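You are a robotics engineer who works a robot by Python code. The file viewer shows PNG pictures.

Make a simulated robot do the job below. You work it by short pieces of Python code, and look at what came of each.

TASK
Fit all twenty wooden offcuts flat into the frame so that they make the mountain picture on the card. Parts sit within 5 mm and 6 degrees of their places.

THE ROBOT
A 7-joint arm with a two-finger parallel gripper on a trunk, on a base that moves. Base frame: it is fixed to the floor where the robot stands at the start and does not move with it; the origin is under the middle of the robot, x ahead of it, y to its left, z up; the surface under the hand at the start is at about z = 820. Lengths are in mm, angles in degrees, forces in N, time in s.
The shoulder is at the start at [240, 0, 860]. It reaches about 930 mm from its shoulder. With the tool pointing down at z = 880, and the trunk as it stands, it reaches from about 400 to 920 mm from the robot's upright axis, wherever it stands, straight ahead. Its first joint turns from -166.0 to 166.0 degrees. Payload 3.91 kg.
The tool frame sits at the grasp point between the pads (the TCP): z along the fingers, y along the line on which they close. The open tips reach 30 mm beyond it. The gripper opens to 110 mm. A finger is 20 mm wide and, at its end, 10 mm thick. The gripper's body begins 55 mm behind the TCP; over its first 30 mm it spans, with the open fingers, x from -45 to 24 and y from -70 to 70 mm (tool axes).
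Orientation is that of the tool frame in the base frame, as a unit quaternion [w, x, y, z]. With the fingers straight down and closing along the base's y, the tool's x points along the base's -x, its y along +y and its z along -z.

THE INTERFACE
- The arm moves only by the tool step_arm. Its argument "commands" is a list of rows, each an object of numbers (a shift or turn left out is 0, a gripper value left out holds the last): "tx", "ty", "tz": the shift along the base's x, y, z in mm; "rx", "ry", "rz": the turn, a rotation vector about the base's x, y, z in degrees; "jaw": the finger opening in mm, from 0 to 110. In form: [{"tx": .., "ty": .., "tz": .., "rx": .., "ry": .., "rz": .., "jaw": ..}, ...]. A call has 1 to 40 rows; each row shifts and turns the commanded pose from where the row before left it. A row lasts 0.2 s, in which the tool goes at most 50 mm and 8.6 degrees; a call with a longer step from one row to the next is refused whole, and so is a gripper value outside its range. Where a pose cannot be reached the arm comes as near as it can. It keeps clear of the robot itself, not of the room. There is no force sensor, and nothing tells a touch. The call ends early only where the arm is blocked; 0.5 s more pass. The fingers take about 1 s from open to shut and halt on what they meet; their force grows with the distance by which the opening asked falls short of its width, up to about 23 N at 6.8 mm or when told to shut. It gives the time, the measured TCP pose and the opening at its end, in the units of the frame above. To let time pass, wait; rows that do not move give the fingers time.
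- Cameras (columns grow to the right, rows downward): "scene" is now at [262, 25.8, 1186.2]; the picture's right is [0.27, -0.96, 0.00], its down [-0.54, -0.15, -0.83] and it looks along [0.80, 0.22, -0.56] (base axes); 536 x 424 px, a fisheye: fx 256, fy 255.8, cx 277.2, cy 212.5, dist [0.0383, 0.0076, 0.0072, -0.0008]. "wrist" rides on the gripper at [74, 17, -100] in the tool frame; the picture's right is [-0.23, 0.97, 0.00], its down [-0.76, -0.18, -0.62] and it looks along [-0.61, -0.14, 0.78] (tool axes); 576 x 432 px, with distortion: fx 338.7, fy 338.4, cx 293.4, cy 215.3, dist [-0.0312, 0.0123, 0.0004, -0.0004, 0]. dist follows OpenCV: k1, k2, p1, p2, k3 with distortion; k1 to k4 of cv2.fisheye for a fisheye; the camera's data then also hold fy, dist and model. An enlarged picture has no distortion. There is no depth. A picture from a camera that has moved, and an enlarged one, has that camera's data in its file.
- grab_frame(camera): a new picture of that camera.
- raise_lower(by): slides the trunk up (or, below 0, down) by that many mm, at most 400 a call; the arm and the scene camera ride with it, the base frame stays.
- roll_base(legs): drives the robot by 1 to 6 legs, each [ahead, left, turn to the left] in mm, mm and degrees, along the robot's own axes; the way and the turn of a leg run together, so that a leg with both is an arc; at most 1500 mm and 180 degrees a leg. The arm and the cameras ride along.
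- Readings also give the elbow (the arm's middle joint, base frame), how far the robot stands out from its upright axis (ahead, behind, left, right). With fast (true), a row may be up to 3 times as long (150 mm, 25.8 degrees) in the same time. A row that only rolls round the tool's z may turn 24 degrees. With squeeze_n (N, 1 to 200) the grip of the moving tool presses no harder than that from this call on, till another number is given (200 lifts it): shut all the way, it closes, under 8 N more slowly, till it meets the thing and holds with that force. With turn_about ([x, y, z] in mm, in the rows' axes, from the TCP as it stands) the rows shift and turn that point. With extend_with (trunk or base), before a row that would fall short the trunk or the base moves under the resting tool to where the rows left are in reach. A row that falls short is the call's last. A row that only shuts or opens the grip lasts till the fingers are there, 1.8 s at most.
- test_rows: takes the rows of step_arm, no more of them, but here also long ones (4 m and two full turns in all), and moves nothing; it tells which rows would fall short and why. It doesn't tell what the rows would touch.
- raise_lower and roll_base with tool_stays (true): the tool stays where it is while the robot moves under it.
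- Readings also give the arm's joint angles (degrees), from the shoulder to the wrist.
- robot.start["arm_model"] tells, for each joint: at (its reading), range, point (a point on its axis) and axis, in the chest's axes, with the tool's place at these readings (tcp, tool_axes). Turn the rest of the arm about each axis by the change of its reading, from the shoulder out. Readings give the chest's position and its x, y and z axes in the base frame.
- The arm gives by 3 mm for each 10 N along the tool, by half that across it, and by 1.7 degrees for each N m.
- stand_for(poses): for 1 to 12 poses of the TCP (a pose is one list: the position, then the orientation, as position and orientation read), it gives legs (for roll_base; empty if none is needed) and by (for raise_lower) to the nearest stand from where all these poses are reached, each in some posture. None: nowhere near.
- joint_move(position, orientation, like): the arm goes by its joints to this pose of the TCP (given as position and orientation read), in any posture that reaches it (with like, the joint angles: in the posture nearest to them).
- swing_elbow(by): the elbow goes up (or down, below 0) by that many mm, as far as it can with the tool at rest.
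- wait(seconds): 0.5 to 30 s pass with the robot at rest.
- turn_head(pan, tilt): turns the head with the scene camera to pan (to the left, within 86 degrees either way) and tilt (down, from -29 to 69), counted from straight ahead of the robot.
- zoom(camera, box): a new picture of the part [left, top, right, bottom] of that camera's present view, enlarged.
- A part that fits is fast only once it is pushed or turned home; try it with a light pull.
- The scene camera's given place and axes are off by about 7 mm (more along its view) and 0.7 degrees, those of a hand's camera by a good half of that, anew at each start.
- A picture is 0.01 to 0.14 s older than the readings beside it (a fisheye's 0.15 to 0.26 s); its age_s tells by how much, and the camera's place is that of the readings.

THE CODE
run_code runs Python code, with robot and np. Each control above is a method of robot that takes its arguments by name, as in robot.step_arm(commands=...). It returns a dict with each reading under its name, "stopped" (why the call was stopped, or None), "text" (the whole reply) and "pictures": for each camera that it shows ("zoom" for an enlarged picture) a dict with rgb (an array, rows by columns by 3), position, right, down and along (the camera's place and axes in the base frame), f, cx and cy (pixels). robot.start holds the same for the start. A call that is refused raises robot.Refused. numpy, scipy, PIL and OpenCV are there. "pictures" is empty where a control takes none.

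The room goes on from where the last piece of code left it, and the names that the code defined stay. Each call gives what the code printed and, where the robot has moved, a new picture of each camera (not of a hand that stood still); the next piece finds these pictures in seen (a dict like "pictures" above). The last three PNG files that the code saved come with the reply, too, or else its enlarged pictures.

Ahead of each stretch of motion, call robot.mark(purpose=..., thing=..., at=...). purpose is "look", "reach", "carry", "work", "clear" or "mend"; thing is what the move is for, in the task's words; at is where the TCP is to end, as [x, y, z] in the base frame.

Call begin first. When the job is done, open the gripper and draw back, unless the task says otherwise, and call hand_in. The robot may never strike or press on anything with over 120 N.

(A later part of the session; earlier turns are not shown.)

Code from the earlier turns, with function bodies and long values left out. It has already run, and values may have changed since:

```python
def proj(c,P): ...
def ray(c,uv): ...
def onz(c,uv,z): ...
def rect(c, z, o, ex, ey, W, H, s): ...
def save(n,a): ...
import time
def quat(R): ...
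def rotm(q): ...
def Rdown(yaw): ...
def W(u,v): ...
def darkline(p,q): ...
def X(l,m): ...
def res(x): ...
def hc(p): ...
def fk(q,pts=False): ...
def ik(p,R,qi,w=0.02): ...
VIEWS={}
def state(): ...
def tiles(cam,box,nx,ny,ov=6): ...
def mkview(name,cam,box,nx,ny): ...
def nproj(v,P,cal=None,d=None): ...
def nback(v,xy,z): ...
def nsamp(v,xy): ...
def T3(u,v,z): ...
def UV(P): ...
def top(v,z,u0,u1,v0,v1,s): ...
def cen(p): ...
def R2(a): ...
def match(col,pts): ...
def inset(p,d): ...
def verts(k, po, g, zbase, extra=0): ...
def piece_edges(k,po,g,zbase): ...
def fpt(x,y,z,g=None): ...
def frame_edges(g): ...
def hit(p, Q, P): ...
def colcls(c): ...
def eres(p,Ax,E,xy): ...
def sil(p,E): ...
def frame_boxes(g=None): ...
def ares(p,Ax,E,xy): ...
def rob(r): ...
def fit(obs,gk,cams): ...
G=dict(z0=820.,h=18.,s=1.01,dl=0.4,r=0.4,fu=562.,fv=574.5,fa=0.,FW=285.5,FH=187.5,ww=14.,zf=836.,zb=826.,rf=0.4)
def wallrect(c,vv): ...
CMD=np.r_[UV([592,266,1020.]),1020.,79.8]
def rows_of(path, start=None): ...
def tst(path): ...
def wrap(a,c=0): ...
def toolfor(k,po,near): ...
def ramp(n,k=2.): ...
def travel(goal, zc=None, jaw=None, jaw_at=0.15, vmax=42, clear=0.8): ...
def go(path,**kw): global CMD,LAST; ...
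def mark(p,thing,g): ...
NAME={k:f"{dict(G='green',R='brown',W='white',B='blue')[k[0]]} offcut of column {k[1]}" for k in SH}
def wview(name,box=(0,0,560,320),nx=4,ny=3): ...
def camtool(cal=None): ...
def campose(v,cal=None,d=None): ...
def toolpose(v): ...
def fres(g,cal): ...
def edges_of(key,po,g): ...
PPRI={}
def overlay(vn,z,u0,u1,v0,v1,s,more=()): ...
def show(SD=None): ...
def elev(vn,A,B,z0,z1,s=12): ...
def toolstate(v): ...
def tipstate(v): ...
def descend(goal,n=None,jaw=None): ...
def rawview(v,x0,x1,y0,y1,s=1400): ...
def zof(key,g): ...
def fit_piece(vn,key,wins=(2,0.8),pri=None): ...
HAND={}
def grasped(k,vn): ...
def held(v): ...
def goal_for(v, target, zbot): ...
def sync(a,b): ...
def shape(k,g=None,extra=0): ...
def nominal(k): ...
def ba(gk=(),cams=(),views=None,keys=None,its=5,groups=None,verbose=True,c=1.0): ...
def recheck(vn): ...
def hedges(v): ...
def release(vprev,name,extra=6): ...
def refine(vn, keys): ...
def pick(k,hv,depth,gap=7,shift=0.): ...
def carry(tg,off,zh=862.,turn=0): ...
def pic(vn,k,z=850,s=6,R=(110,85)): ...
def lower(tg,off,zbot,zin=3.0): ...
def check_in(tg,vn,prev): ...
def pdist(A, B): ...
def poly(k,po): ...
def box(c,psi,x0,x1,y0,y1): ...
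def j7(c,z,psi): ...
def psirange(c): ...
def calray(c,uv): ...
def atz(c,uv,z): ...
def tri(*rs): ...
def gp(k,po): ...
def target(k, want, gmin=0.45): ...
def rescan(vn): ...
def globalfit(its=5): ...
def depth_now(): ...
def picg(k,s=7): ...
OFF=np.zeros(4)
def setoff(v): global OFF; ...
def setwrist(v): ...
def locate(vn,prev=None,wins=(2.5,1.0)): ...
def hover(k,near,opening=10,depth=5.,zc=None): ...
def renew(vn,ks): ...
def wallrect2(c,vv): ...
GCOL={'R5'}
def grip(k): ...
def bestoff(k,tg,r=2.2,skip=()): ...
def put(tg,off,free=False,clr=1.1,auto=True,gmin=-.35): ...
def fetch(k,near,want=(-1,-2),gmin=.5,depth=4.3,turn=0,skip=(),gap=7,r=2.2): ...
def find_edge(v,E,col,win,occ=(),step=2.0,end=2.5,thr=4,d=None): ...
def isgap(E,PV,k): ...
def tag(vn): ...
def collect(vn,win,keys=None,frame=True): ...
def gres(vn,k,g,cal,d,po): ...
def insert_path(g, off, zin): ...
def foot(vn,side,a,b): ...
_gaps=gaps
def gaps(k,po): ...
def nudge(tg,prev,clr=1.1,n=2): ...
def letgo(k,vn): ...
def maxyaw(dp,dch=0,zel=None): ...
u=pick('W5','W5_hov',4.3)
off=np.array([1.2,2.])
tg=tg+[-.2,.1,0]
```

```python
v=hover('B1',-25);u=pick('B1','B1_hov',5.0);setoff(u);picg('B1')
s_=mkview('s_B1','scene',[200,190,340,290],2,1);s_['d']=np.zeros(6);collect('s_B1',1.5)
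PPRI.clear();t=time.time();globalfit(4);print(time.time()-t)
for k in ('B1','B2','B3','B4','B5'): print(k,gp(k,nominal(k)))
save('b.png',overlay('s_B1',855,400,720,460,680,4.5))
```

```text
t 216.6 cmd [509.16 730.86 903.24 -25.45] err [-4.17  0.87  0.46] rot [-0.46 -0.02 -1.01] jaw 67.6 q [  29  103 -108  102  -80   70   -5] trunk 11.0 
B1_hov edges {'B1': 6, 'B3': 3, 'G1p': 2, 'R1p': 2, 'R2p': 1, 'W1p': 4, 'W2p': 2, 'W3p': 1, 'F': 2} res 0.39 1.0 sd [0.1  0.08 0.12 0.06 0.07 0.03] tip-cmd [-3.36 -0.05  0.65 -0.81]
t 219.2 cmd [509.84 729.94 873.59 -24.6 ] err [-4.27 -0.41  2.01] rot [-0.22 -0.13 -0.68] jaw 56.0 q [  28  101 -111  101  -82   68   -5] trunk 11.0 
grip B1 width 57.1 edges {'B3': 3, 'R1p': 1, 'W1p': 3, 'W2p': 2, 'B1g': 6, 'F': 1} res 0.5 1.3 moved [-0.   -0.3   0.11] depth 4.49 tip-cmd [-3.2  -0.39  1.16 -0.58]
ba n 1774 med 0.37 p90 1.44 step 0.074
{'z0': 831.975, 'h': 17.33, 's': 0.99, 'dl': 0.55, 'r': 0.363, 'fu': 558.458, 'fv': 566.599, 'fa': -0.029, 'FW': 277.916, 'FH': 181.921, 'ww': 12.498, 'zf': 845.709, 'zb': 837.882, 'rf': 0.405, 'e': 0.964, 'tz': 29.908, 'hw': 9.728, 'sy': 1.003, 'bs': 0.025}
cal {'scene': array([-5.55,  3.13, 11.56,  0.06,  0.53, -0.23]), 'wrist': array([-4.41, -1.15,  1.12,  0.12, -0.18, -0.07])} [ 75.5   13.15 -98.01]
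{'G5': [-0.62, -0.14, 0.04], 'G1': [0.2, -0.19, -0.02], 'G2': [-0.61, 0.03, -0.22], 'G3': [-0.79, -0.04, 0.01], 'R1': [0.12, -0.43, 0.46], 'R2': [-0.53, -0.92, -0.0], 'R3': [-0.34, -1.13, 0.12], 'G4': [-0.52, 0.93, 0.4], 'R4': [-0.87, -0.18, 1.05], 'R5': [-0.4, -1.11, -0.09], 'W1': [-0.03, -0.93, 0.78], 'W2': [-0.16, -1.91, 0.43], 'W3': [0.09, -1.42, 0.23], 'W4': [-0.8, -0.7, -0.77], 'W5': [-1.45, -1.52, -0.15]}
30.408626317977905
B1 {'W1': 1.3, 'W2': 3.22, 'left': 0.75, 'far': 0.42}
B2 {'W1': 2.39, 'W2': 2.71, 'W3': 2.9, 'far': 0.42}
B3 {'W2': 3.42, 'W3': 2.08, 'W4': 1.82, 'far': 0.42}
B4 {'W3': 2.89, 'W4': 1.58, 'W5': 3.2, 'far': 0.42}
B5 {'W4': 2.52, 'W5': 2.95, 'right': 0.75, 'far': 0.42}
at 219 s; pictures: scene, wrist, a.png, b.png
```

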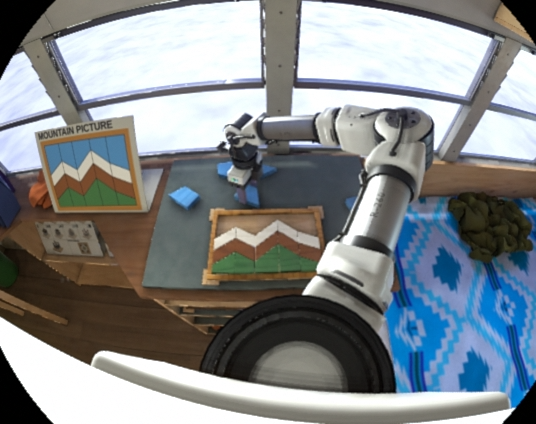

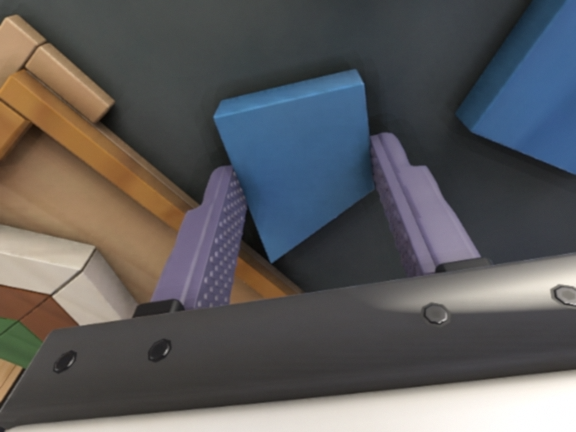

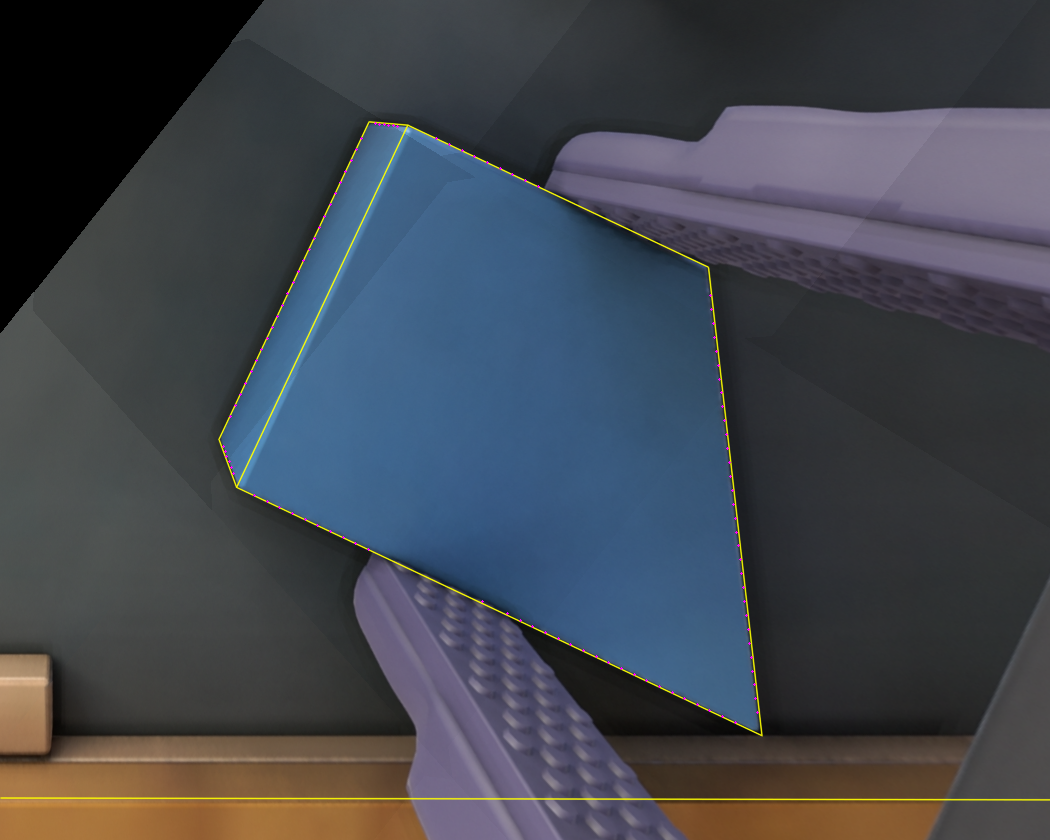

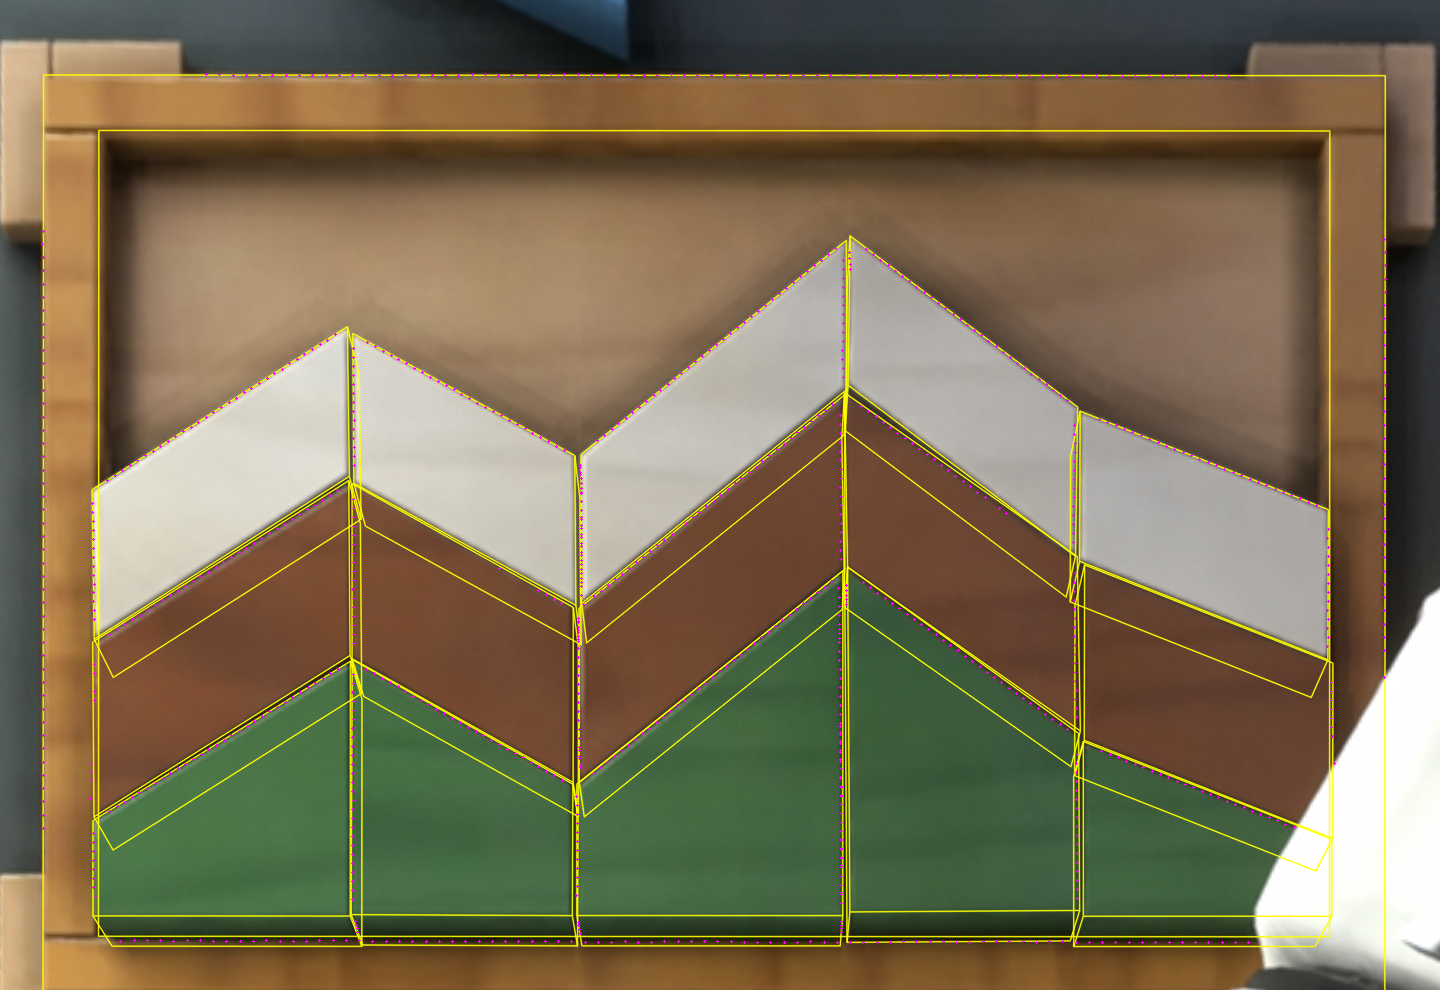

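```python
foot('W1_over','left',55,85);foot('W1_over','far',-130,-80);foot('W3_over','far',-60,0);foot('W4_over','far',90,130);foot('W4_over','right',30,80);foot('W5_over','right',50,80);foot('W2_over','far',-50,20);foot('G2_over','left',-40,0);foot('R4_over','right',0,40)
setoff(u);tg=nominal('B1')+[.2,-.9,0];off=np.array([-.6,1.8]);print(gp('B1',tg),gp('B1',tg+[*off,0]))
v=carry(tg,off);rescan('B1_over');pic('B1_over','B1',855)
```

```text
W1_over left darkest 1.05 hue step 0.45
W1_over far darkest 1.1 hue step 0.55
W3_over far darkest 0.4 hue step 0.55
W4_over far darkest 0.55 hue step 0.8
W4_over right darkest 0.95 hue step -0.1
W5_over right darkest 1.0 hue step -2.6
W2_over far darkest 0.95 hue step -0.4
G2_over left darkest 1.05 hue step 0.45
R4_over right darkest 0.5 hue step 0.75
{'W1': 0.43, 'W2': 2.34, 'left': 0.95, 'far': 1.32} {'W1': 2.27, 'W2': 4.19, 'left': 0.35, 'far': -0.48}
t 222.3 cmd [452.   624.41 903.61 -89.34] err [-3.46  0.71 -1.01] rot [-0.16 -0.04 -0.4 ] jaw 56.0 q [  27  107 -108  120  -83   66   79] trunk 11.0 
B1_over edges {'B5': 2, 'G1p': 1, 'G3p': 1, 'R1p': 2, 'R2p': 1, 'R3p': 1, 'W1p': 3, 'W2p': 4, 'W3p': 2, 'F': 2} res 0.48 1.0 sd [0.15 0.14 0.1  0.07 0.1  0.05] tip-cmd [-3.86 -0.18  0.25 -0.34]
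in hand (6, np.float64(0.4), np.float64(1.2), array([0.06, 0.05, 0.09, 0.11, 0.25, 0.28])) shift [-0.07 -0.    0.05 -0.04 -0.03  0.19]
held - target [-1.14  2.11  0.22] z [860.9  860.9  860.98 861.04]
   B5 [7, 8] [ 0.2 -0.4]
   G1p [3] [-0.9]
   G3p [3] [0.6]
   R1p [0, 3] [ 1.2 -0.1]
   R2p [0] [0.3]
   R3p [0] [0.3]
   W1p [0, 3, 9] [ 0.1 -0.6 -0.5]
   W2p [0, 3, 7, 8] [-0.2  0.7  0.5 -0.3]
   W3p [0, 7] [0.  0.8]
   F [2, 7] [1.6 0.4]
at 222 s; pictures: scene, wrist, b.png
```

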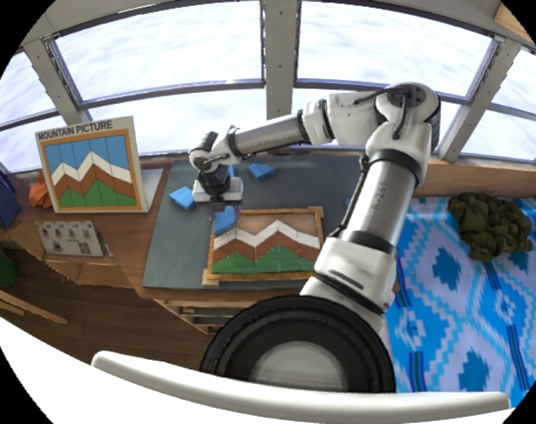

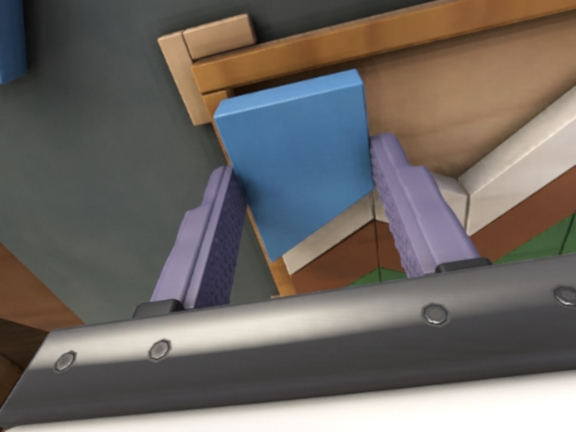

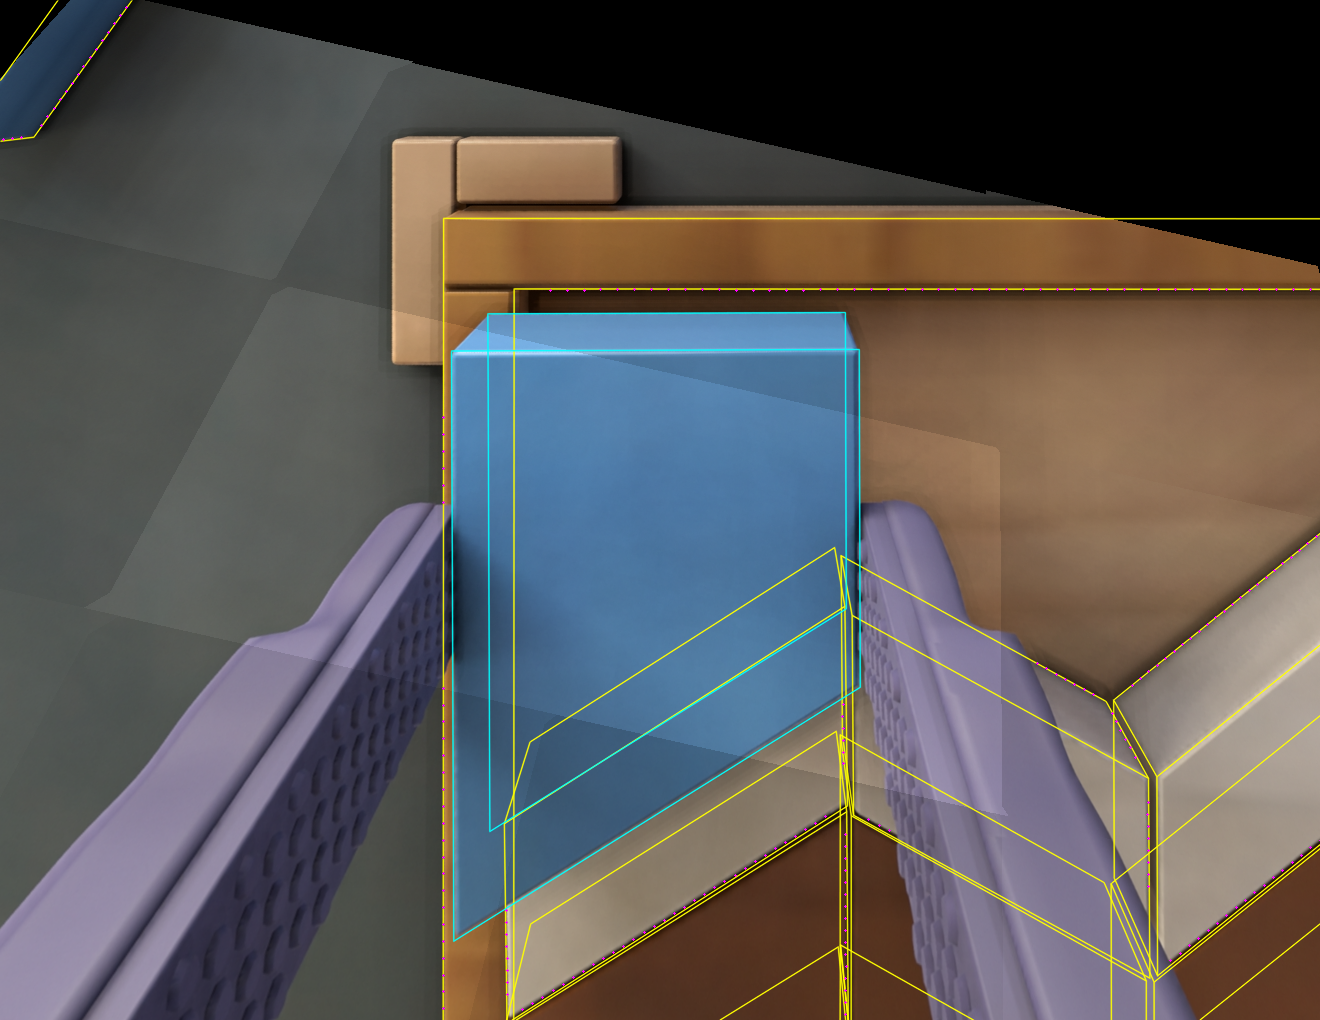

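```python
def gaps(k,po):
    o=_gaps(k,po)
    for n,m in (('left',.5),('right',.4),('near',.5),('far',.6)):
        if n in o: o[n]-=m
    return o
def stage1(tg,off):
    k=HAND['k'];depth_now();v=lower(tg,off,847.6,zin=3.0);g=gp(k,held(v)[1]);print(g);return g
def stage2(zbot,dxy=(0,0),dth=0):
    k=HAND['k'];v=VIEWS[k+'_in'];po=held(v)[1];t=po+[dxy[0],dxy[1],dth];g=goal_for(v,t,zbot);s=CMD.copy();mark('carry',NAME[k],g)
    go([list(np.r_[s[:2]+(g[:2]-s[:2])*h,s[2]+(g[2]-s[2])*f,s[3]+(g[3]-s[3])*h]) for f,h in ((.12,.8),(.45,1),(.82,1),(1,1))])
    v=check_in(t,k+'_in2',k+'_in');g=gp(k,held(v)[1]);print(g);return g
tg=nominal('B1')+[.4,-.85,0];g=stage1(tg,(-.3,1.6));pic('B1_in','B1',855)
```

```text
t 224.1 cmd [453.34 622.33 890.26 -89.56] err [-3.32 -0.98  0.14] rot [ 0.   0.  -0.7] jaw 56.0 q [  27  106 -110  121  -85   65   80] trunk 11.0 
B1_in edges {'R1p': 1, 'R3p': 1, 'W1p': 3, 'W2p': 4, 'W3p': 2, 'F': 2} res 0.37 0.8 sd [0.15 0.11 0.18 0.11 0.1  0.06] tip-cmd [-3.32 -0.65  0.75 -0.63]
in hand (6, np.float64(0.44), np.float64(1.3), array([0.06, 0.06, 0.09, 0.11, 0.25, 0.29])) shift [-0.06  0.02  0.    0.01 -0.03  0.21]
held - target [ 0.54 -0.45 -0.29] above floor [10.14 10.25 10.28 10.19] tips over tops 5.79
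{'W1': -0.4, 'W2': 1.52, 'left': 1.15, 'far': 1.54}
at 224 s; pictures: scene, wrist, b.png
```

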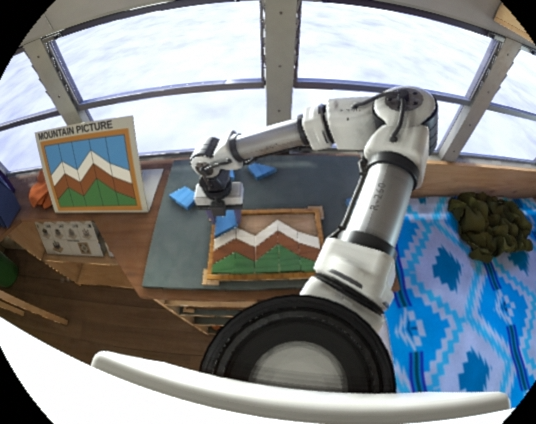

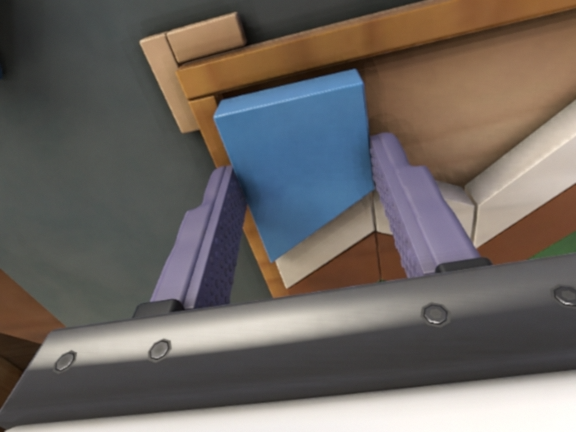

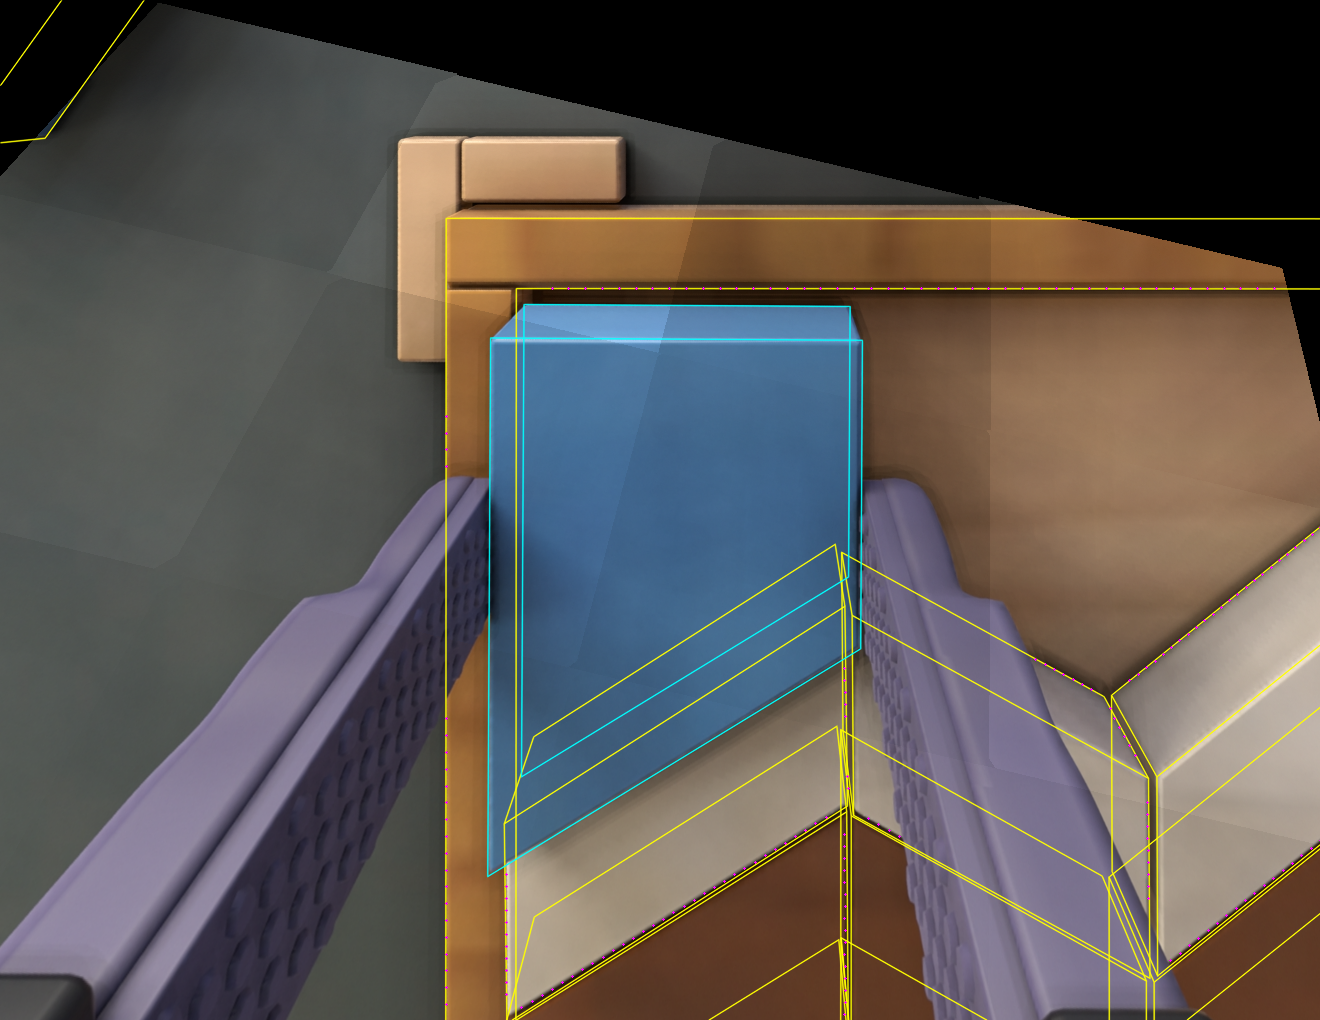

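```python
g=stage2(G['zb']+.3,(-.55,.1))
if min(g['left'],g['far'])>-.2: letgo('B1','B1_in2')
```

```text
t 225.4 cmd [452.79 622.43 880.34 -89.56] err [-3.52  0.22 -0.14] rot [-0.1   0.06 -0.7 ] jaw 56.0 q [  26  105 -111  120  -86   64   80] trunk 11.0 
B1_in2 edges {'R1p': 1, 'W1p': 3, 'W2p': 4, 'W3p': 2, 'F': 2} res 0.41 0.9 sd [0.15 0.1  0.18 0.11 0.1  0.08] tip-cmd [-3.35 -0.29  0.18 -0.61]
in hand (5, np.float64(0.4), np.float64(1.0), array([0.08, 0.07, 0.1 , 0.11, 0.29, 0.32])) shift [ 0.   -0.06 -0.09  0.01  0.12  0.45]
held - target [-0.03  0.35  0.02] above floor [-0.28 -0.25 -0.26 -0.3 ] tips over tops -4.69
{'W1': 0.29, 'W2': 2.21, 'left': 0.58, 'far': 1.11}
t 226.4 cmd [452.79 622.43 880.34 -89.56] err [-3.96 -0.03 -0.14] rot [ 0.   0.  -0.6] jaw 63.2 q [  26  106 -111  120  -86   64   80] trunk 11.0 
placed B1 (5, np.float64(0.27), np.float64(0.8), array([0.04, 0.1 , 0.1 ])) moved [ 0.05 -0.01  0.1 ] from nominal [ 0.42 -0.86 -0.17]
   R1p [3] [-0.2]
   W1p [0, 3, 9] [ 0.3  0.1 -0.6]
   W2p [0, 3, 7, 8] [-0.3  0.5 -0.1  0.1]
   W3p [0, 7] [0.2 0. ]
   B1p [0, 3, 8, 9, 11] [-0.4  0.3 -0.4 -0.1  0.1]
   F [2, 7] [0.  0.6]
lies [ 0.07 -1.16 -0.23] {'W1': 0.2, 'W2': 2.11, 'left': 0.32, 'far': 1.43}
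at 226 s; pictures: scene, wrist, b.png
```

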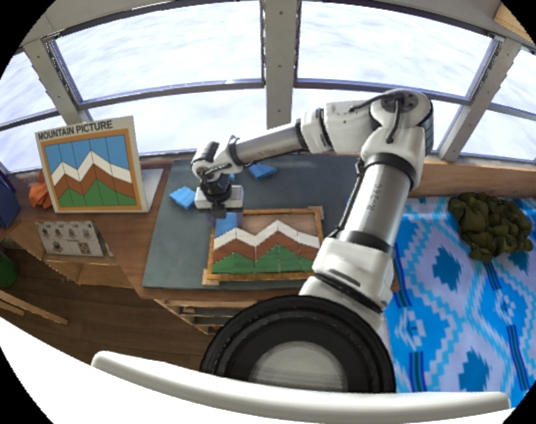

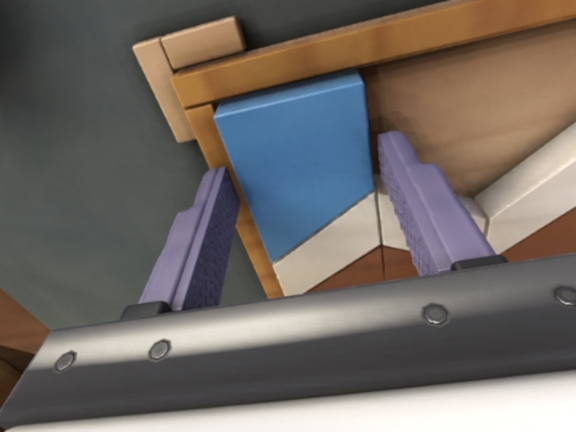

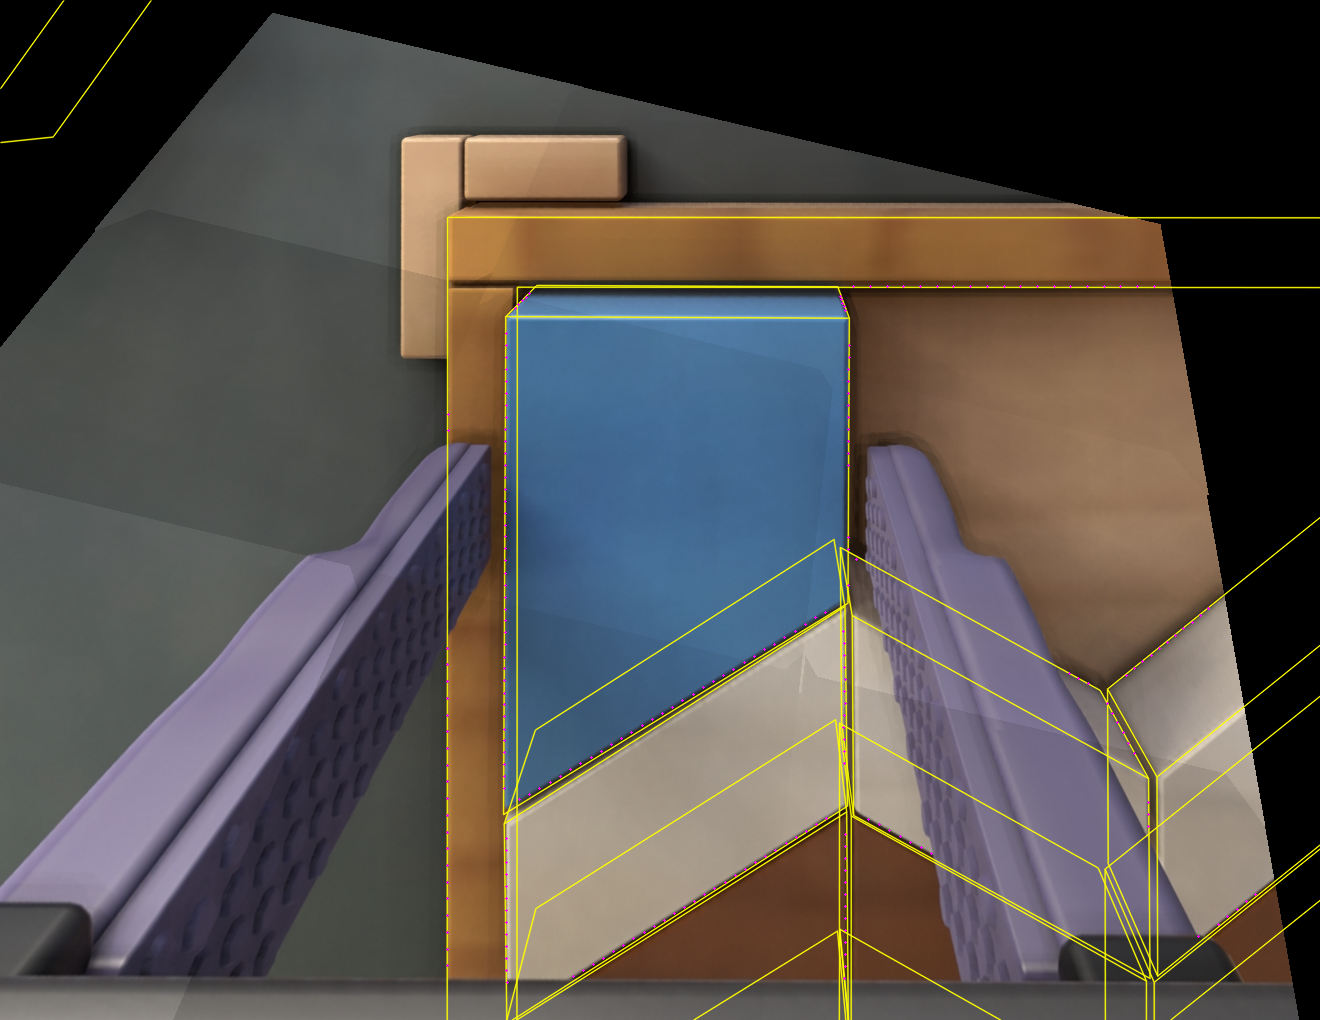

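```python
v=hover('B2',100);u=pick('B2','B2_hov',4.3);setoff(u);picg('B2')
tg=nominal('B2')+[-.45,-1.15,0];off=np.array([1.6,.8]);print(gp('B2',tg),gp('B2',tg+[*off,0]))
v=carry(tg,off);rescan('B2_over');pic('B2_over','B2',855)
```

```text
t 232.5 cmd [430.98 833.92 903.3   99.88] err [-2.18 -1.03  0.8 ] rot [ 0.    0.   -0.82] jaw 59.3 q [  11   93 -102   72  -83   80 -139] trunk 11.0 
B2_hov edges {'B2': 6, 'B3': 6} res 0.28 0.7 sd [0.11 0.16 0.15 0.12 0.1  0.05] tip-cmd [-3.23 -1.3   0.22 -0.77]
t 235.1 cmd [430.48 834.72 874.79 100.67] err [-3.84 -0.89 -0.09] rot [ 0.16 -0.2  -0.78] jaw 48.7 q [  10   91 -104   71  -85   77 -140] trunk 11.0 
grip B2 width 49.1 edges {'B3': 4, 'B2g': 6} res 0.13 0.9 moved [ 0.28  0.17 -0.03] depth 4.39 tip-cmd [-2.95 -1.23  0.12 -0.81]
{'W1': 1.17, 'W2': 1.48, 'W3': 2.29, 'B1': 0.44, 'far': 1.52} {'W1': 2.77, 'W2': 2.96, 'W3': 1.9, 'B1': 2.04, 'far': 0.72}
t 237.9 cmd [507.35 626.28 904.82  90.76] err [-2.8  -0.58  0.38] rot [ 0.04 -0.16 -0.35] jaw 48.7 q [  38  100 -103  123  -89   74 -107] trunk 11.0 
B2_over edges {'B5': 1, 'G3p': 1, 'R2p': 1, 'R3p': 2, 'G4p2': 1, 'R4p': 1, 'W1p': 1, 'W2p': 3, 'W3p': 4, 'W4p': 3, 'B1p': 2, 'F': 2} res 0.4 0.8 sd [0.09 0.11 0.08 0.08 0.06 0.04] tip-cmd [-2.26 -1.48  0.01 -0.44]
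in hand (6, np.float64(0.25), np.float64(1.0), array([0.04, 0.07, 0.11, 0.11, 0.27, 0.28])) shift [-0.01 -0.03 -0.01  0.01  0.07 -0.07]
held - target [2.28 0.57 0.37] z [861.93 861.88 861.84 861.9 ]
   B5 [11] [0.1]
   G3p [3] [0.4]
   R2p [6] [0.4]
   R3p [0, 3] [0.4 0.7]
   G4p2 [6] [-0.6]
   R4p [6] [0.2]
   W1p [6] [-0.4]
   W2p [3, 6, 9] [ 0.7 -0.4  0.6]
   W3p [0, 3, 7, 8] [0.2 0.7 0.7 0.3]
   W4p [3, 6, 11] [ 0.5 -0.   1.3]
   B1p [6, 9] [-0.2 -0.4]
   F [6, 7] [-0.1  0.2]
at 238 s; pictures: scene, wrist, a.png, b.png
```

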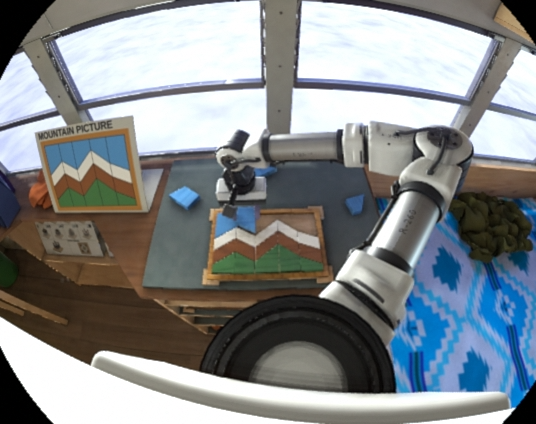

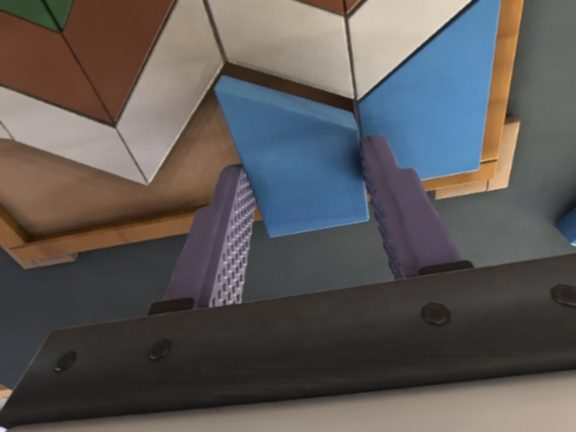

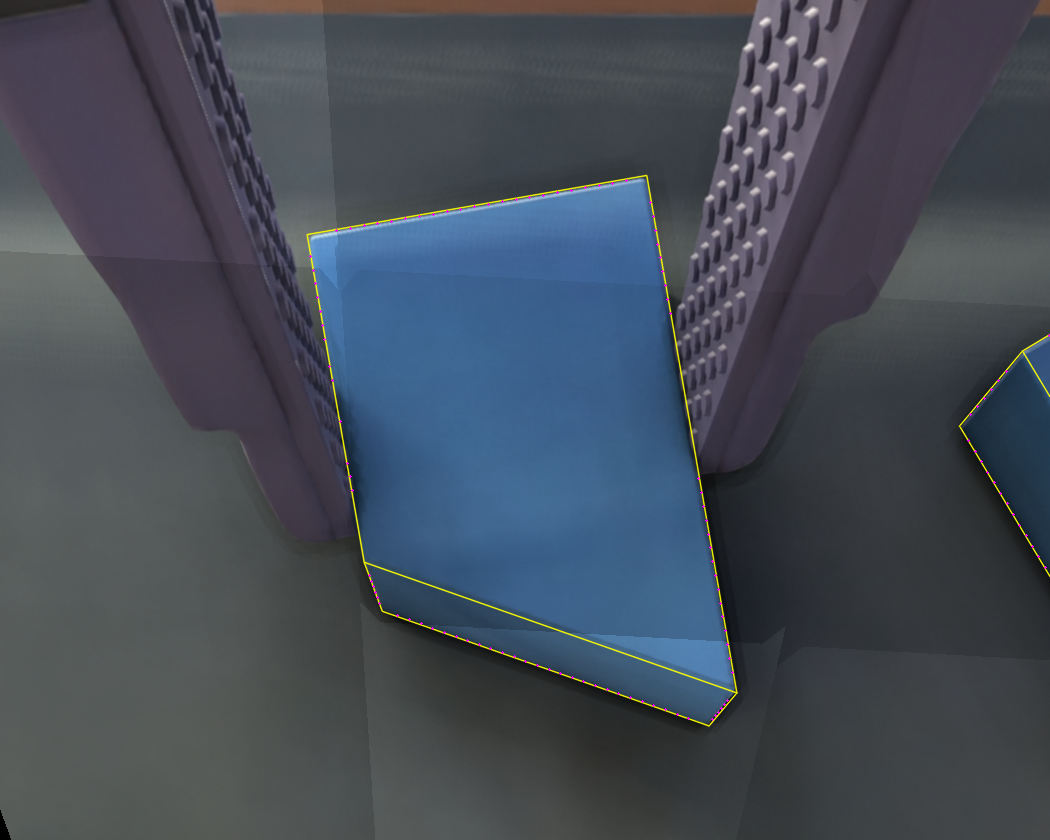

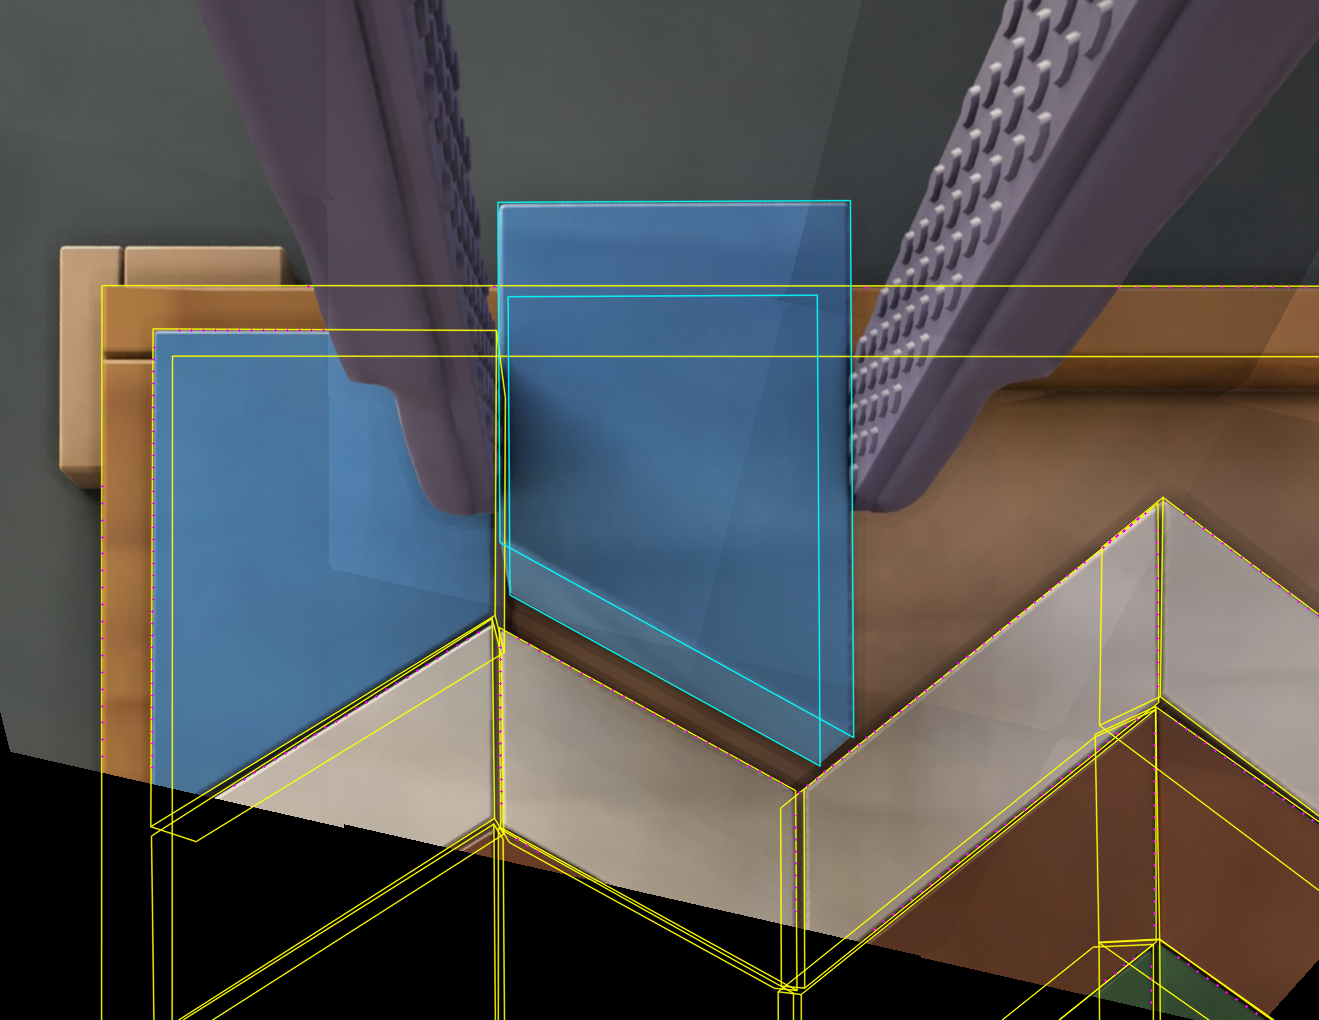

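```python
print(CMD,OFF,tg,off)
OVERWALL=True
ok=put(tg,off,gmin=-.5)
OVERWALL=False
print(ok)
```

```text
[507.34671734 626.28011275 904.81510916  90.76035613] [-2.32696333 -1.51980806  0.01221469 -0.44274486] [ 5.04724394e+02  6.24329961e+02 -2.87320362e-02] [1.6 0.8]
t 240.1 cmd [505.07 625.72 886.3   90.39] err [-3.44  0.03 -0.  ] rot [-0.06 -0.1  -0.54] jaw 48.7 q [  37   99 -105  123  -91   72 -106] trunk 11.0 
B2_in edges {'G3p': 1, 'R1p': 1, 'R2p': 1, 'R3p': 2, 'R4p': 1, 'W1p': 1, 'W2p': 3, 'W3p': 4, 'W4p': 2, 'B1p': 2, 'F': 2} res 0.41 0.9 sd [0.08 0.09 0.07 0.08 0.06 0.04] tip-cmd [-2.57 -0.7   0.35 -0.63]
in hand (4, np.float64(0.37), np.float64(0.8), array([0.06, 0.12, 0.13, 0.13, 0.32, 0.33])) shift [-0.04  0.17  0.13  0.1   0.66  0.11]
held - target [-0.3   0.78 -0.19] above floor [5.83 5.79 5.82 5.85] tips over tops 1.43
{'W1': 1.75, 'W2': 1.89, 'W3': 3.11, 'B1': 0.24, 'far': 0.66}
t 240.9 cmd [505.07 625.72 886.3   90.39] err [-3.53 -0.02 -0.  ] rot [-0.06 -0.1  -0.54] jaw 55.3 q [  37   99 -105  123  -91   72 -106] trunk 11.0 
placed B2 (3, np.float64(0.24), np.float64(1.1), array([0.08, 0.1 , 0.14])) moved [-0.02  0.08 -0.06] from nominal [-0.77 -0.29 -0.25]
   R1p [6] [-0.9]
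   R2p [6] [0.]
   R3p [3] [0.5]
   R4p [6] [0.2]
   W1p [6] [-0.4]
   W2p [3, 6, 9] [0.2 0.4 1. ]
   W3p [0, 3, 7, 8] [ 0.1  0.6  0.3 -0.1]
   W4p [6, 11] [-0.3  0.5]
   B1p [6, 9] [-0.1 -0.1]
   B2p [3, 6] [-0.  0.]
   F [6] [-0.2]
lies [-0.84 -0.41 -0.26] {'W1': 1.7, 'W2': 1.76, 'W3': 3.15, 'B1': 0.17, 'far': 0.66}
True
at 241 s; pictures: scene, wrist, b.png
```

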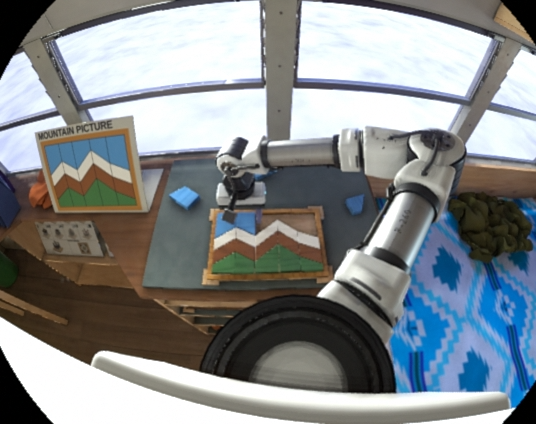

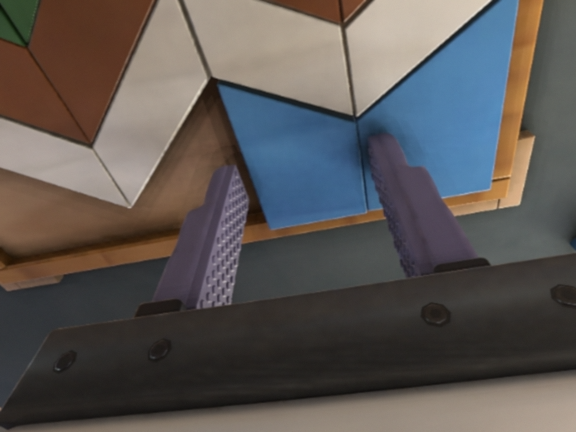

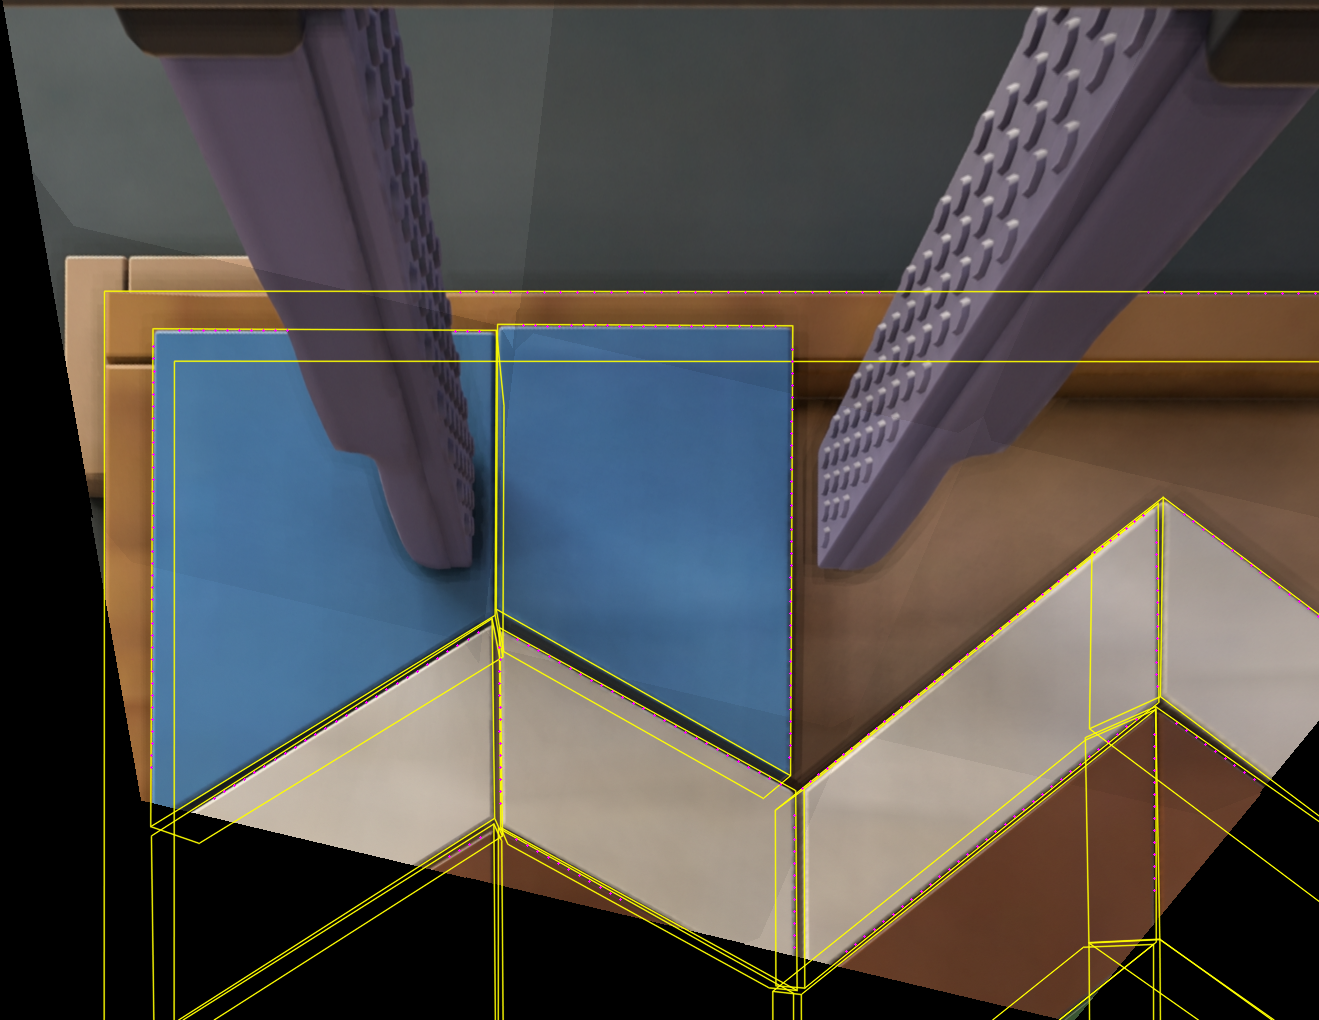

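```python
k='B3'
v=hover(k,31)
```

```text
t 244.0 cmd [533.64 828.44 903.3   31.02] err [-3.53 -1.62  0.2 ] rot [-0.14 -0.22 -0.56] jaw 69.3 q [  23   96 -104   79  -81   77  -76] trunk 11.0 
B3_hov edges {'B3': 6} res 0.32 0.5 sd [0.17 0.15 0.2  0.14 0.14 0.08] tip-cmd [-2.62 -0.94  0.78 -0.5 ]
at 244 s; pictures: scene, wrist, 1302_zoom.png, 1303_zoom.png, 1304_zoom.png
```

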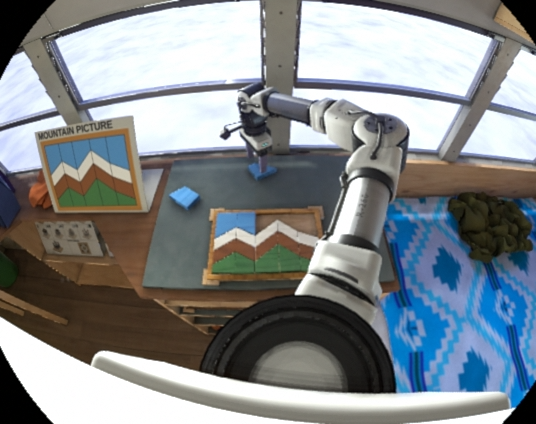

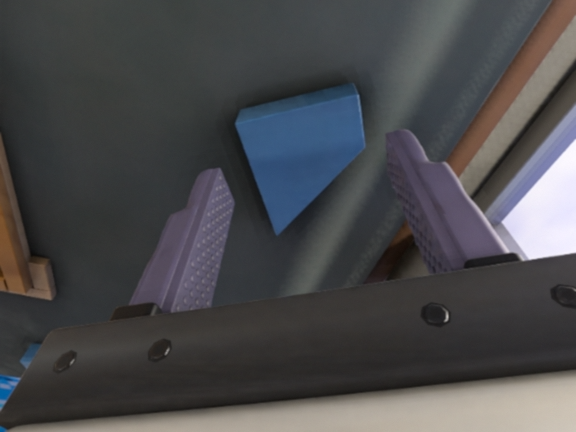

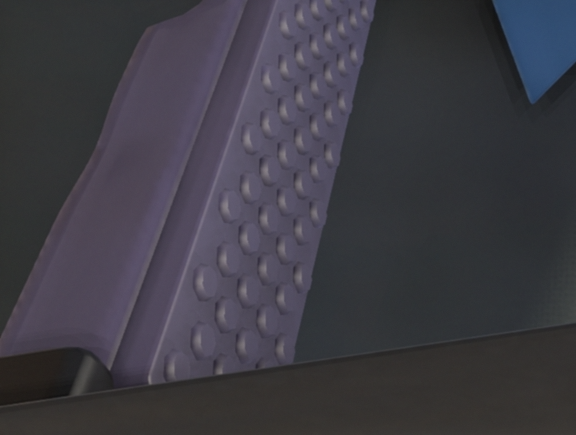

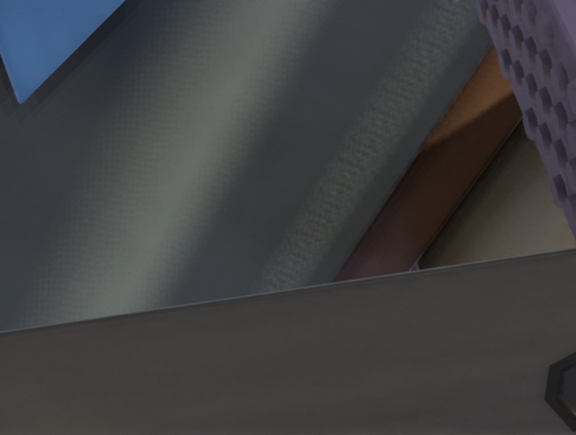

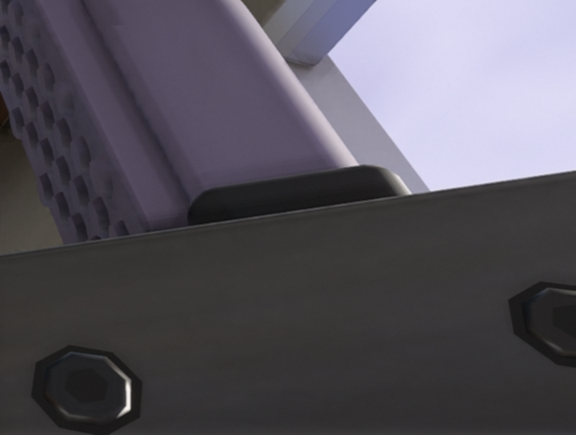

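```python
u=pick(k,k+'_hov',4.3);setoff(u);picg(k)
n=nominal(k)
for d in ([0,0,0],[-.8,-1.0,0],[-.6,-.9,0],[-1.0,-1.0,0],[-.8,-1.3,0]):
    print(d,gp(k,n+np.array(d)))
```

```text
t 246.3 cmd [533.48 828.52 874.23  31.52] err [-1.49 -0.95  0.97] rot [-0.04 -0.16 -0.61] jaw 58.2 q [  22   94 -106   78  -83   75  -77] trunk 11.0 
grip B3 width 59.1 edges {'B3g': 5} res 0.22 0.6 moved [-0.41 -0.26 -0.1 ] depth 4.12 tip-cmd [-2.63 -0.93  0.96 -0.49]
[0, 0, 0] {'W2': 3.42, 'W3': 2.08, 'W4': 1.82, 'B2': 1.8, 'far': 0.37}
[-0.8, -1.0, 0] {'W2': 2.16, 'W3': 1.8, 'W4': 1.58, 'B2': 1.0, 'far': 1.37}
[-0.6, -0.9, 0] {'W2': 2.34, 'W3': 1.75, 'W4': 1.49, 'B2': 1.2, 'far': 1.27}
[-1.0, -1.0, 0] {'W2': 2.06, 'W3': 1.92, 'W4': 1.78, 'B2': 0.8, 'far': 1.37}
[-0.8, -1.3, 0] {'W2': 1.9, 'W3': 1.56, 'W4': 1.58, 'B2': 1.0, 'far': 1.67}
at 246 s; pictures: scene, wrist, a.png
```

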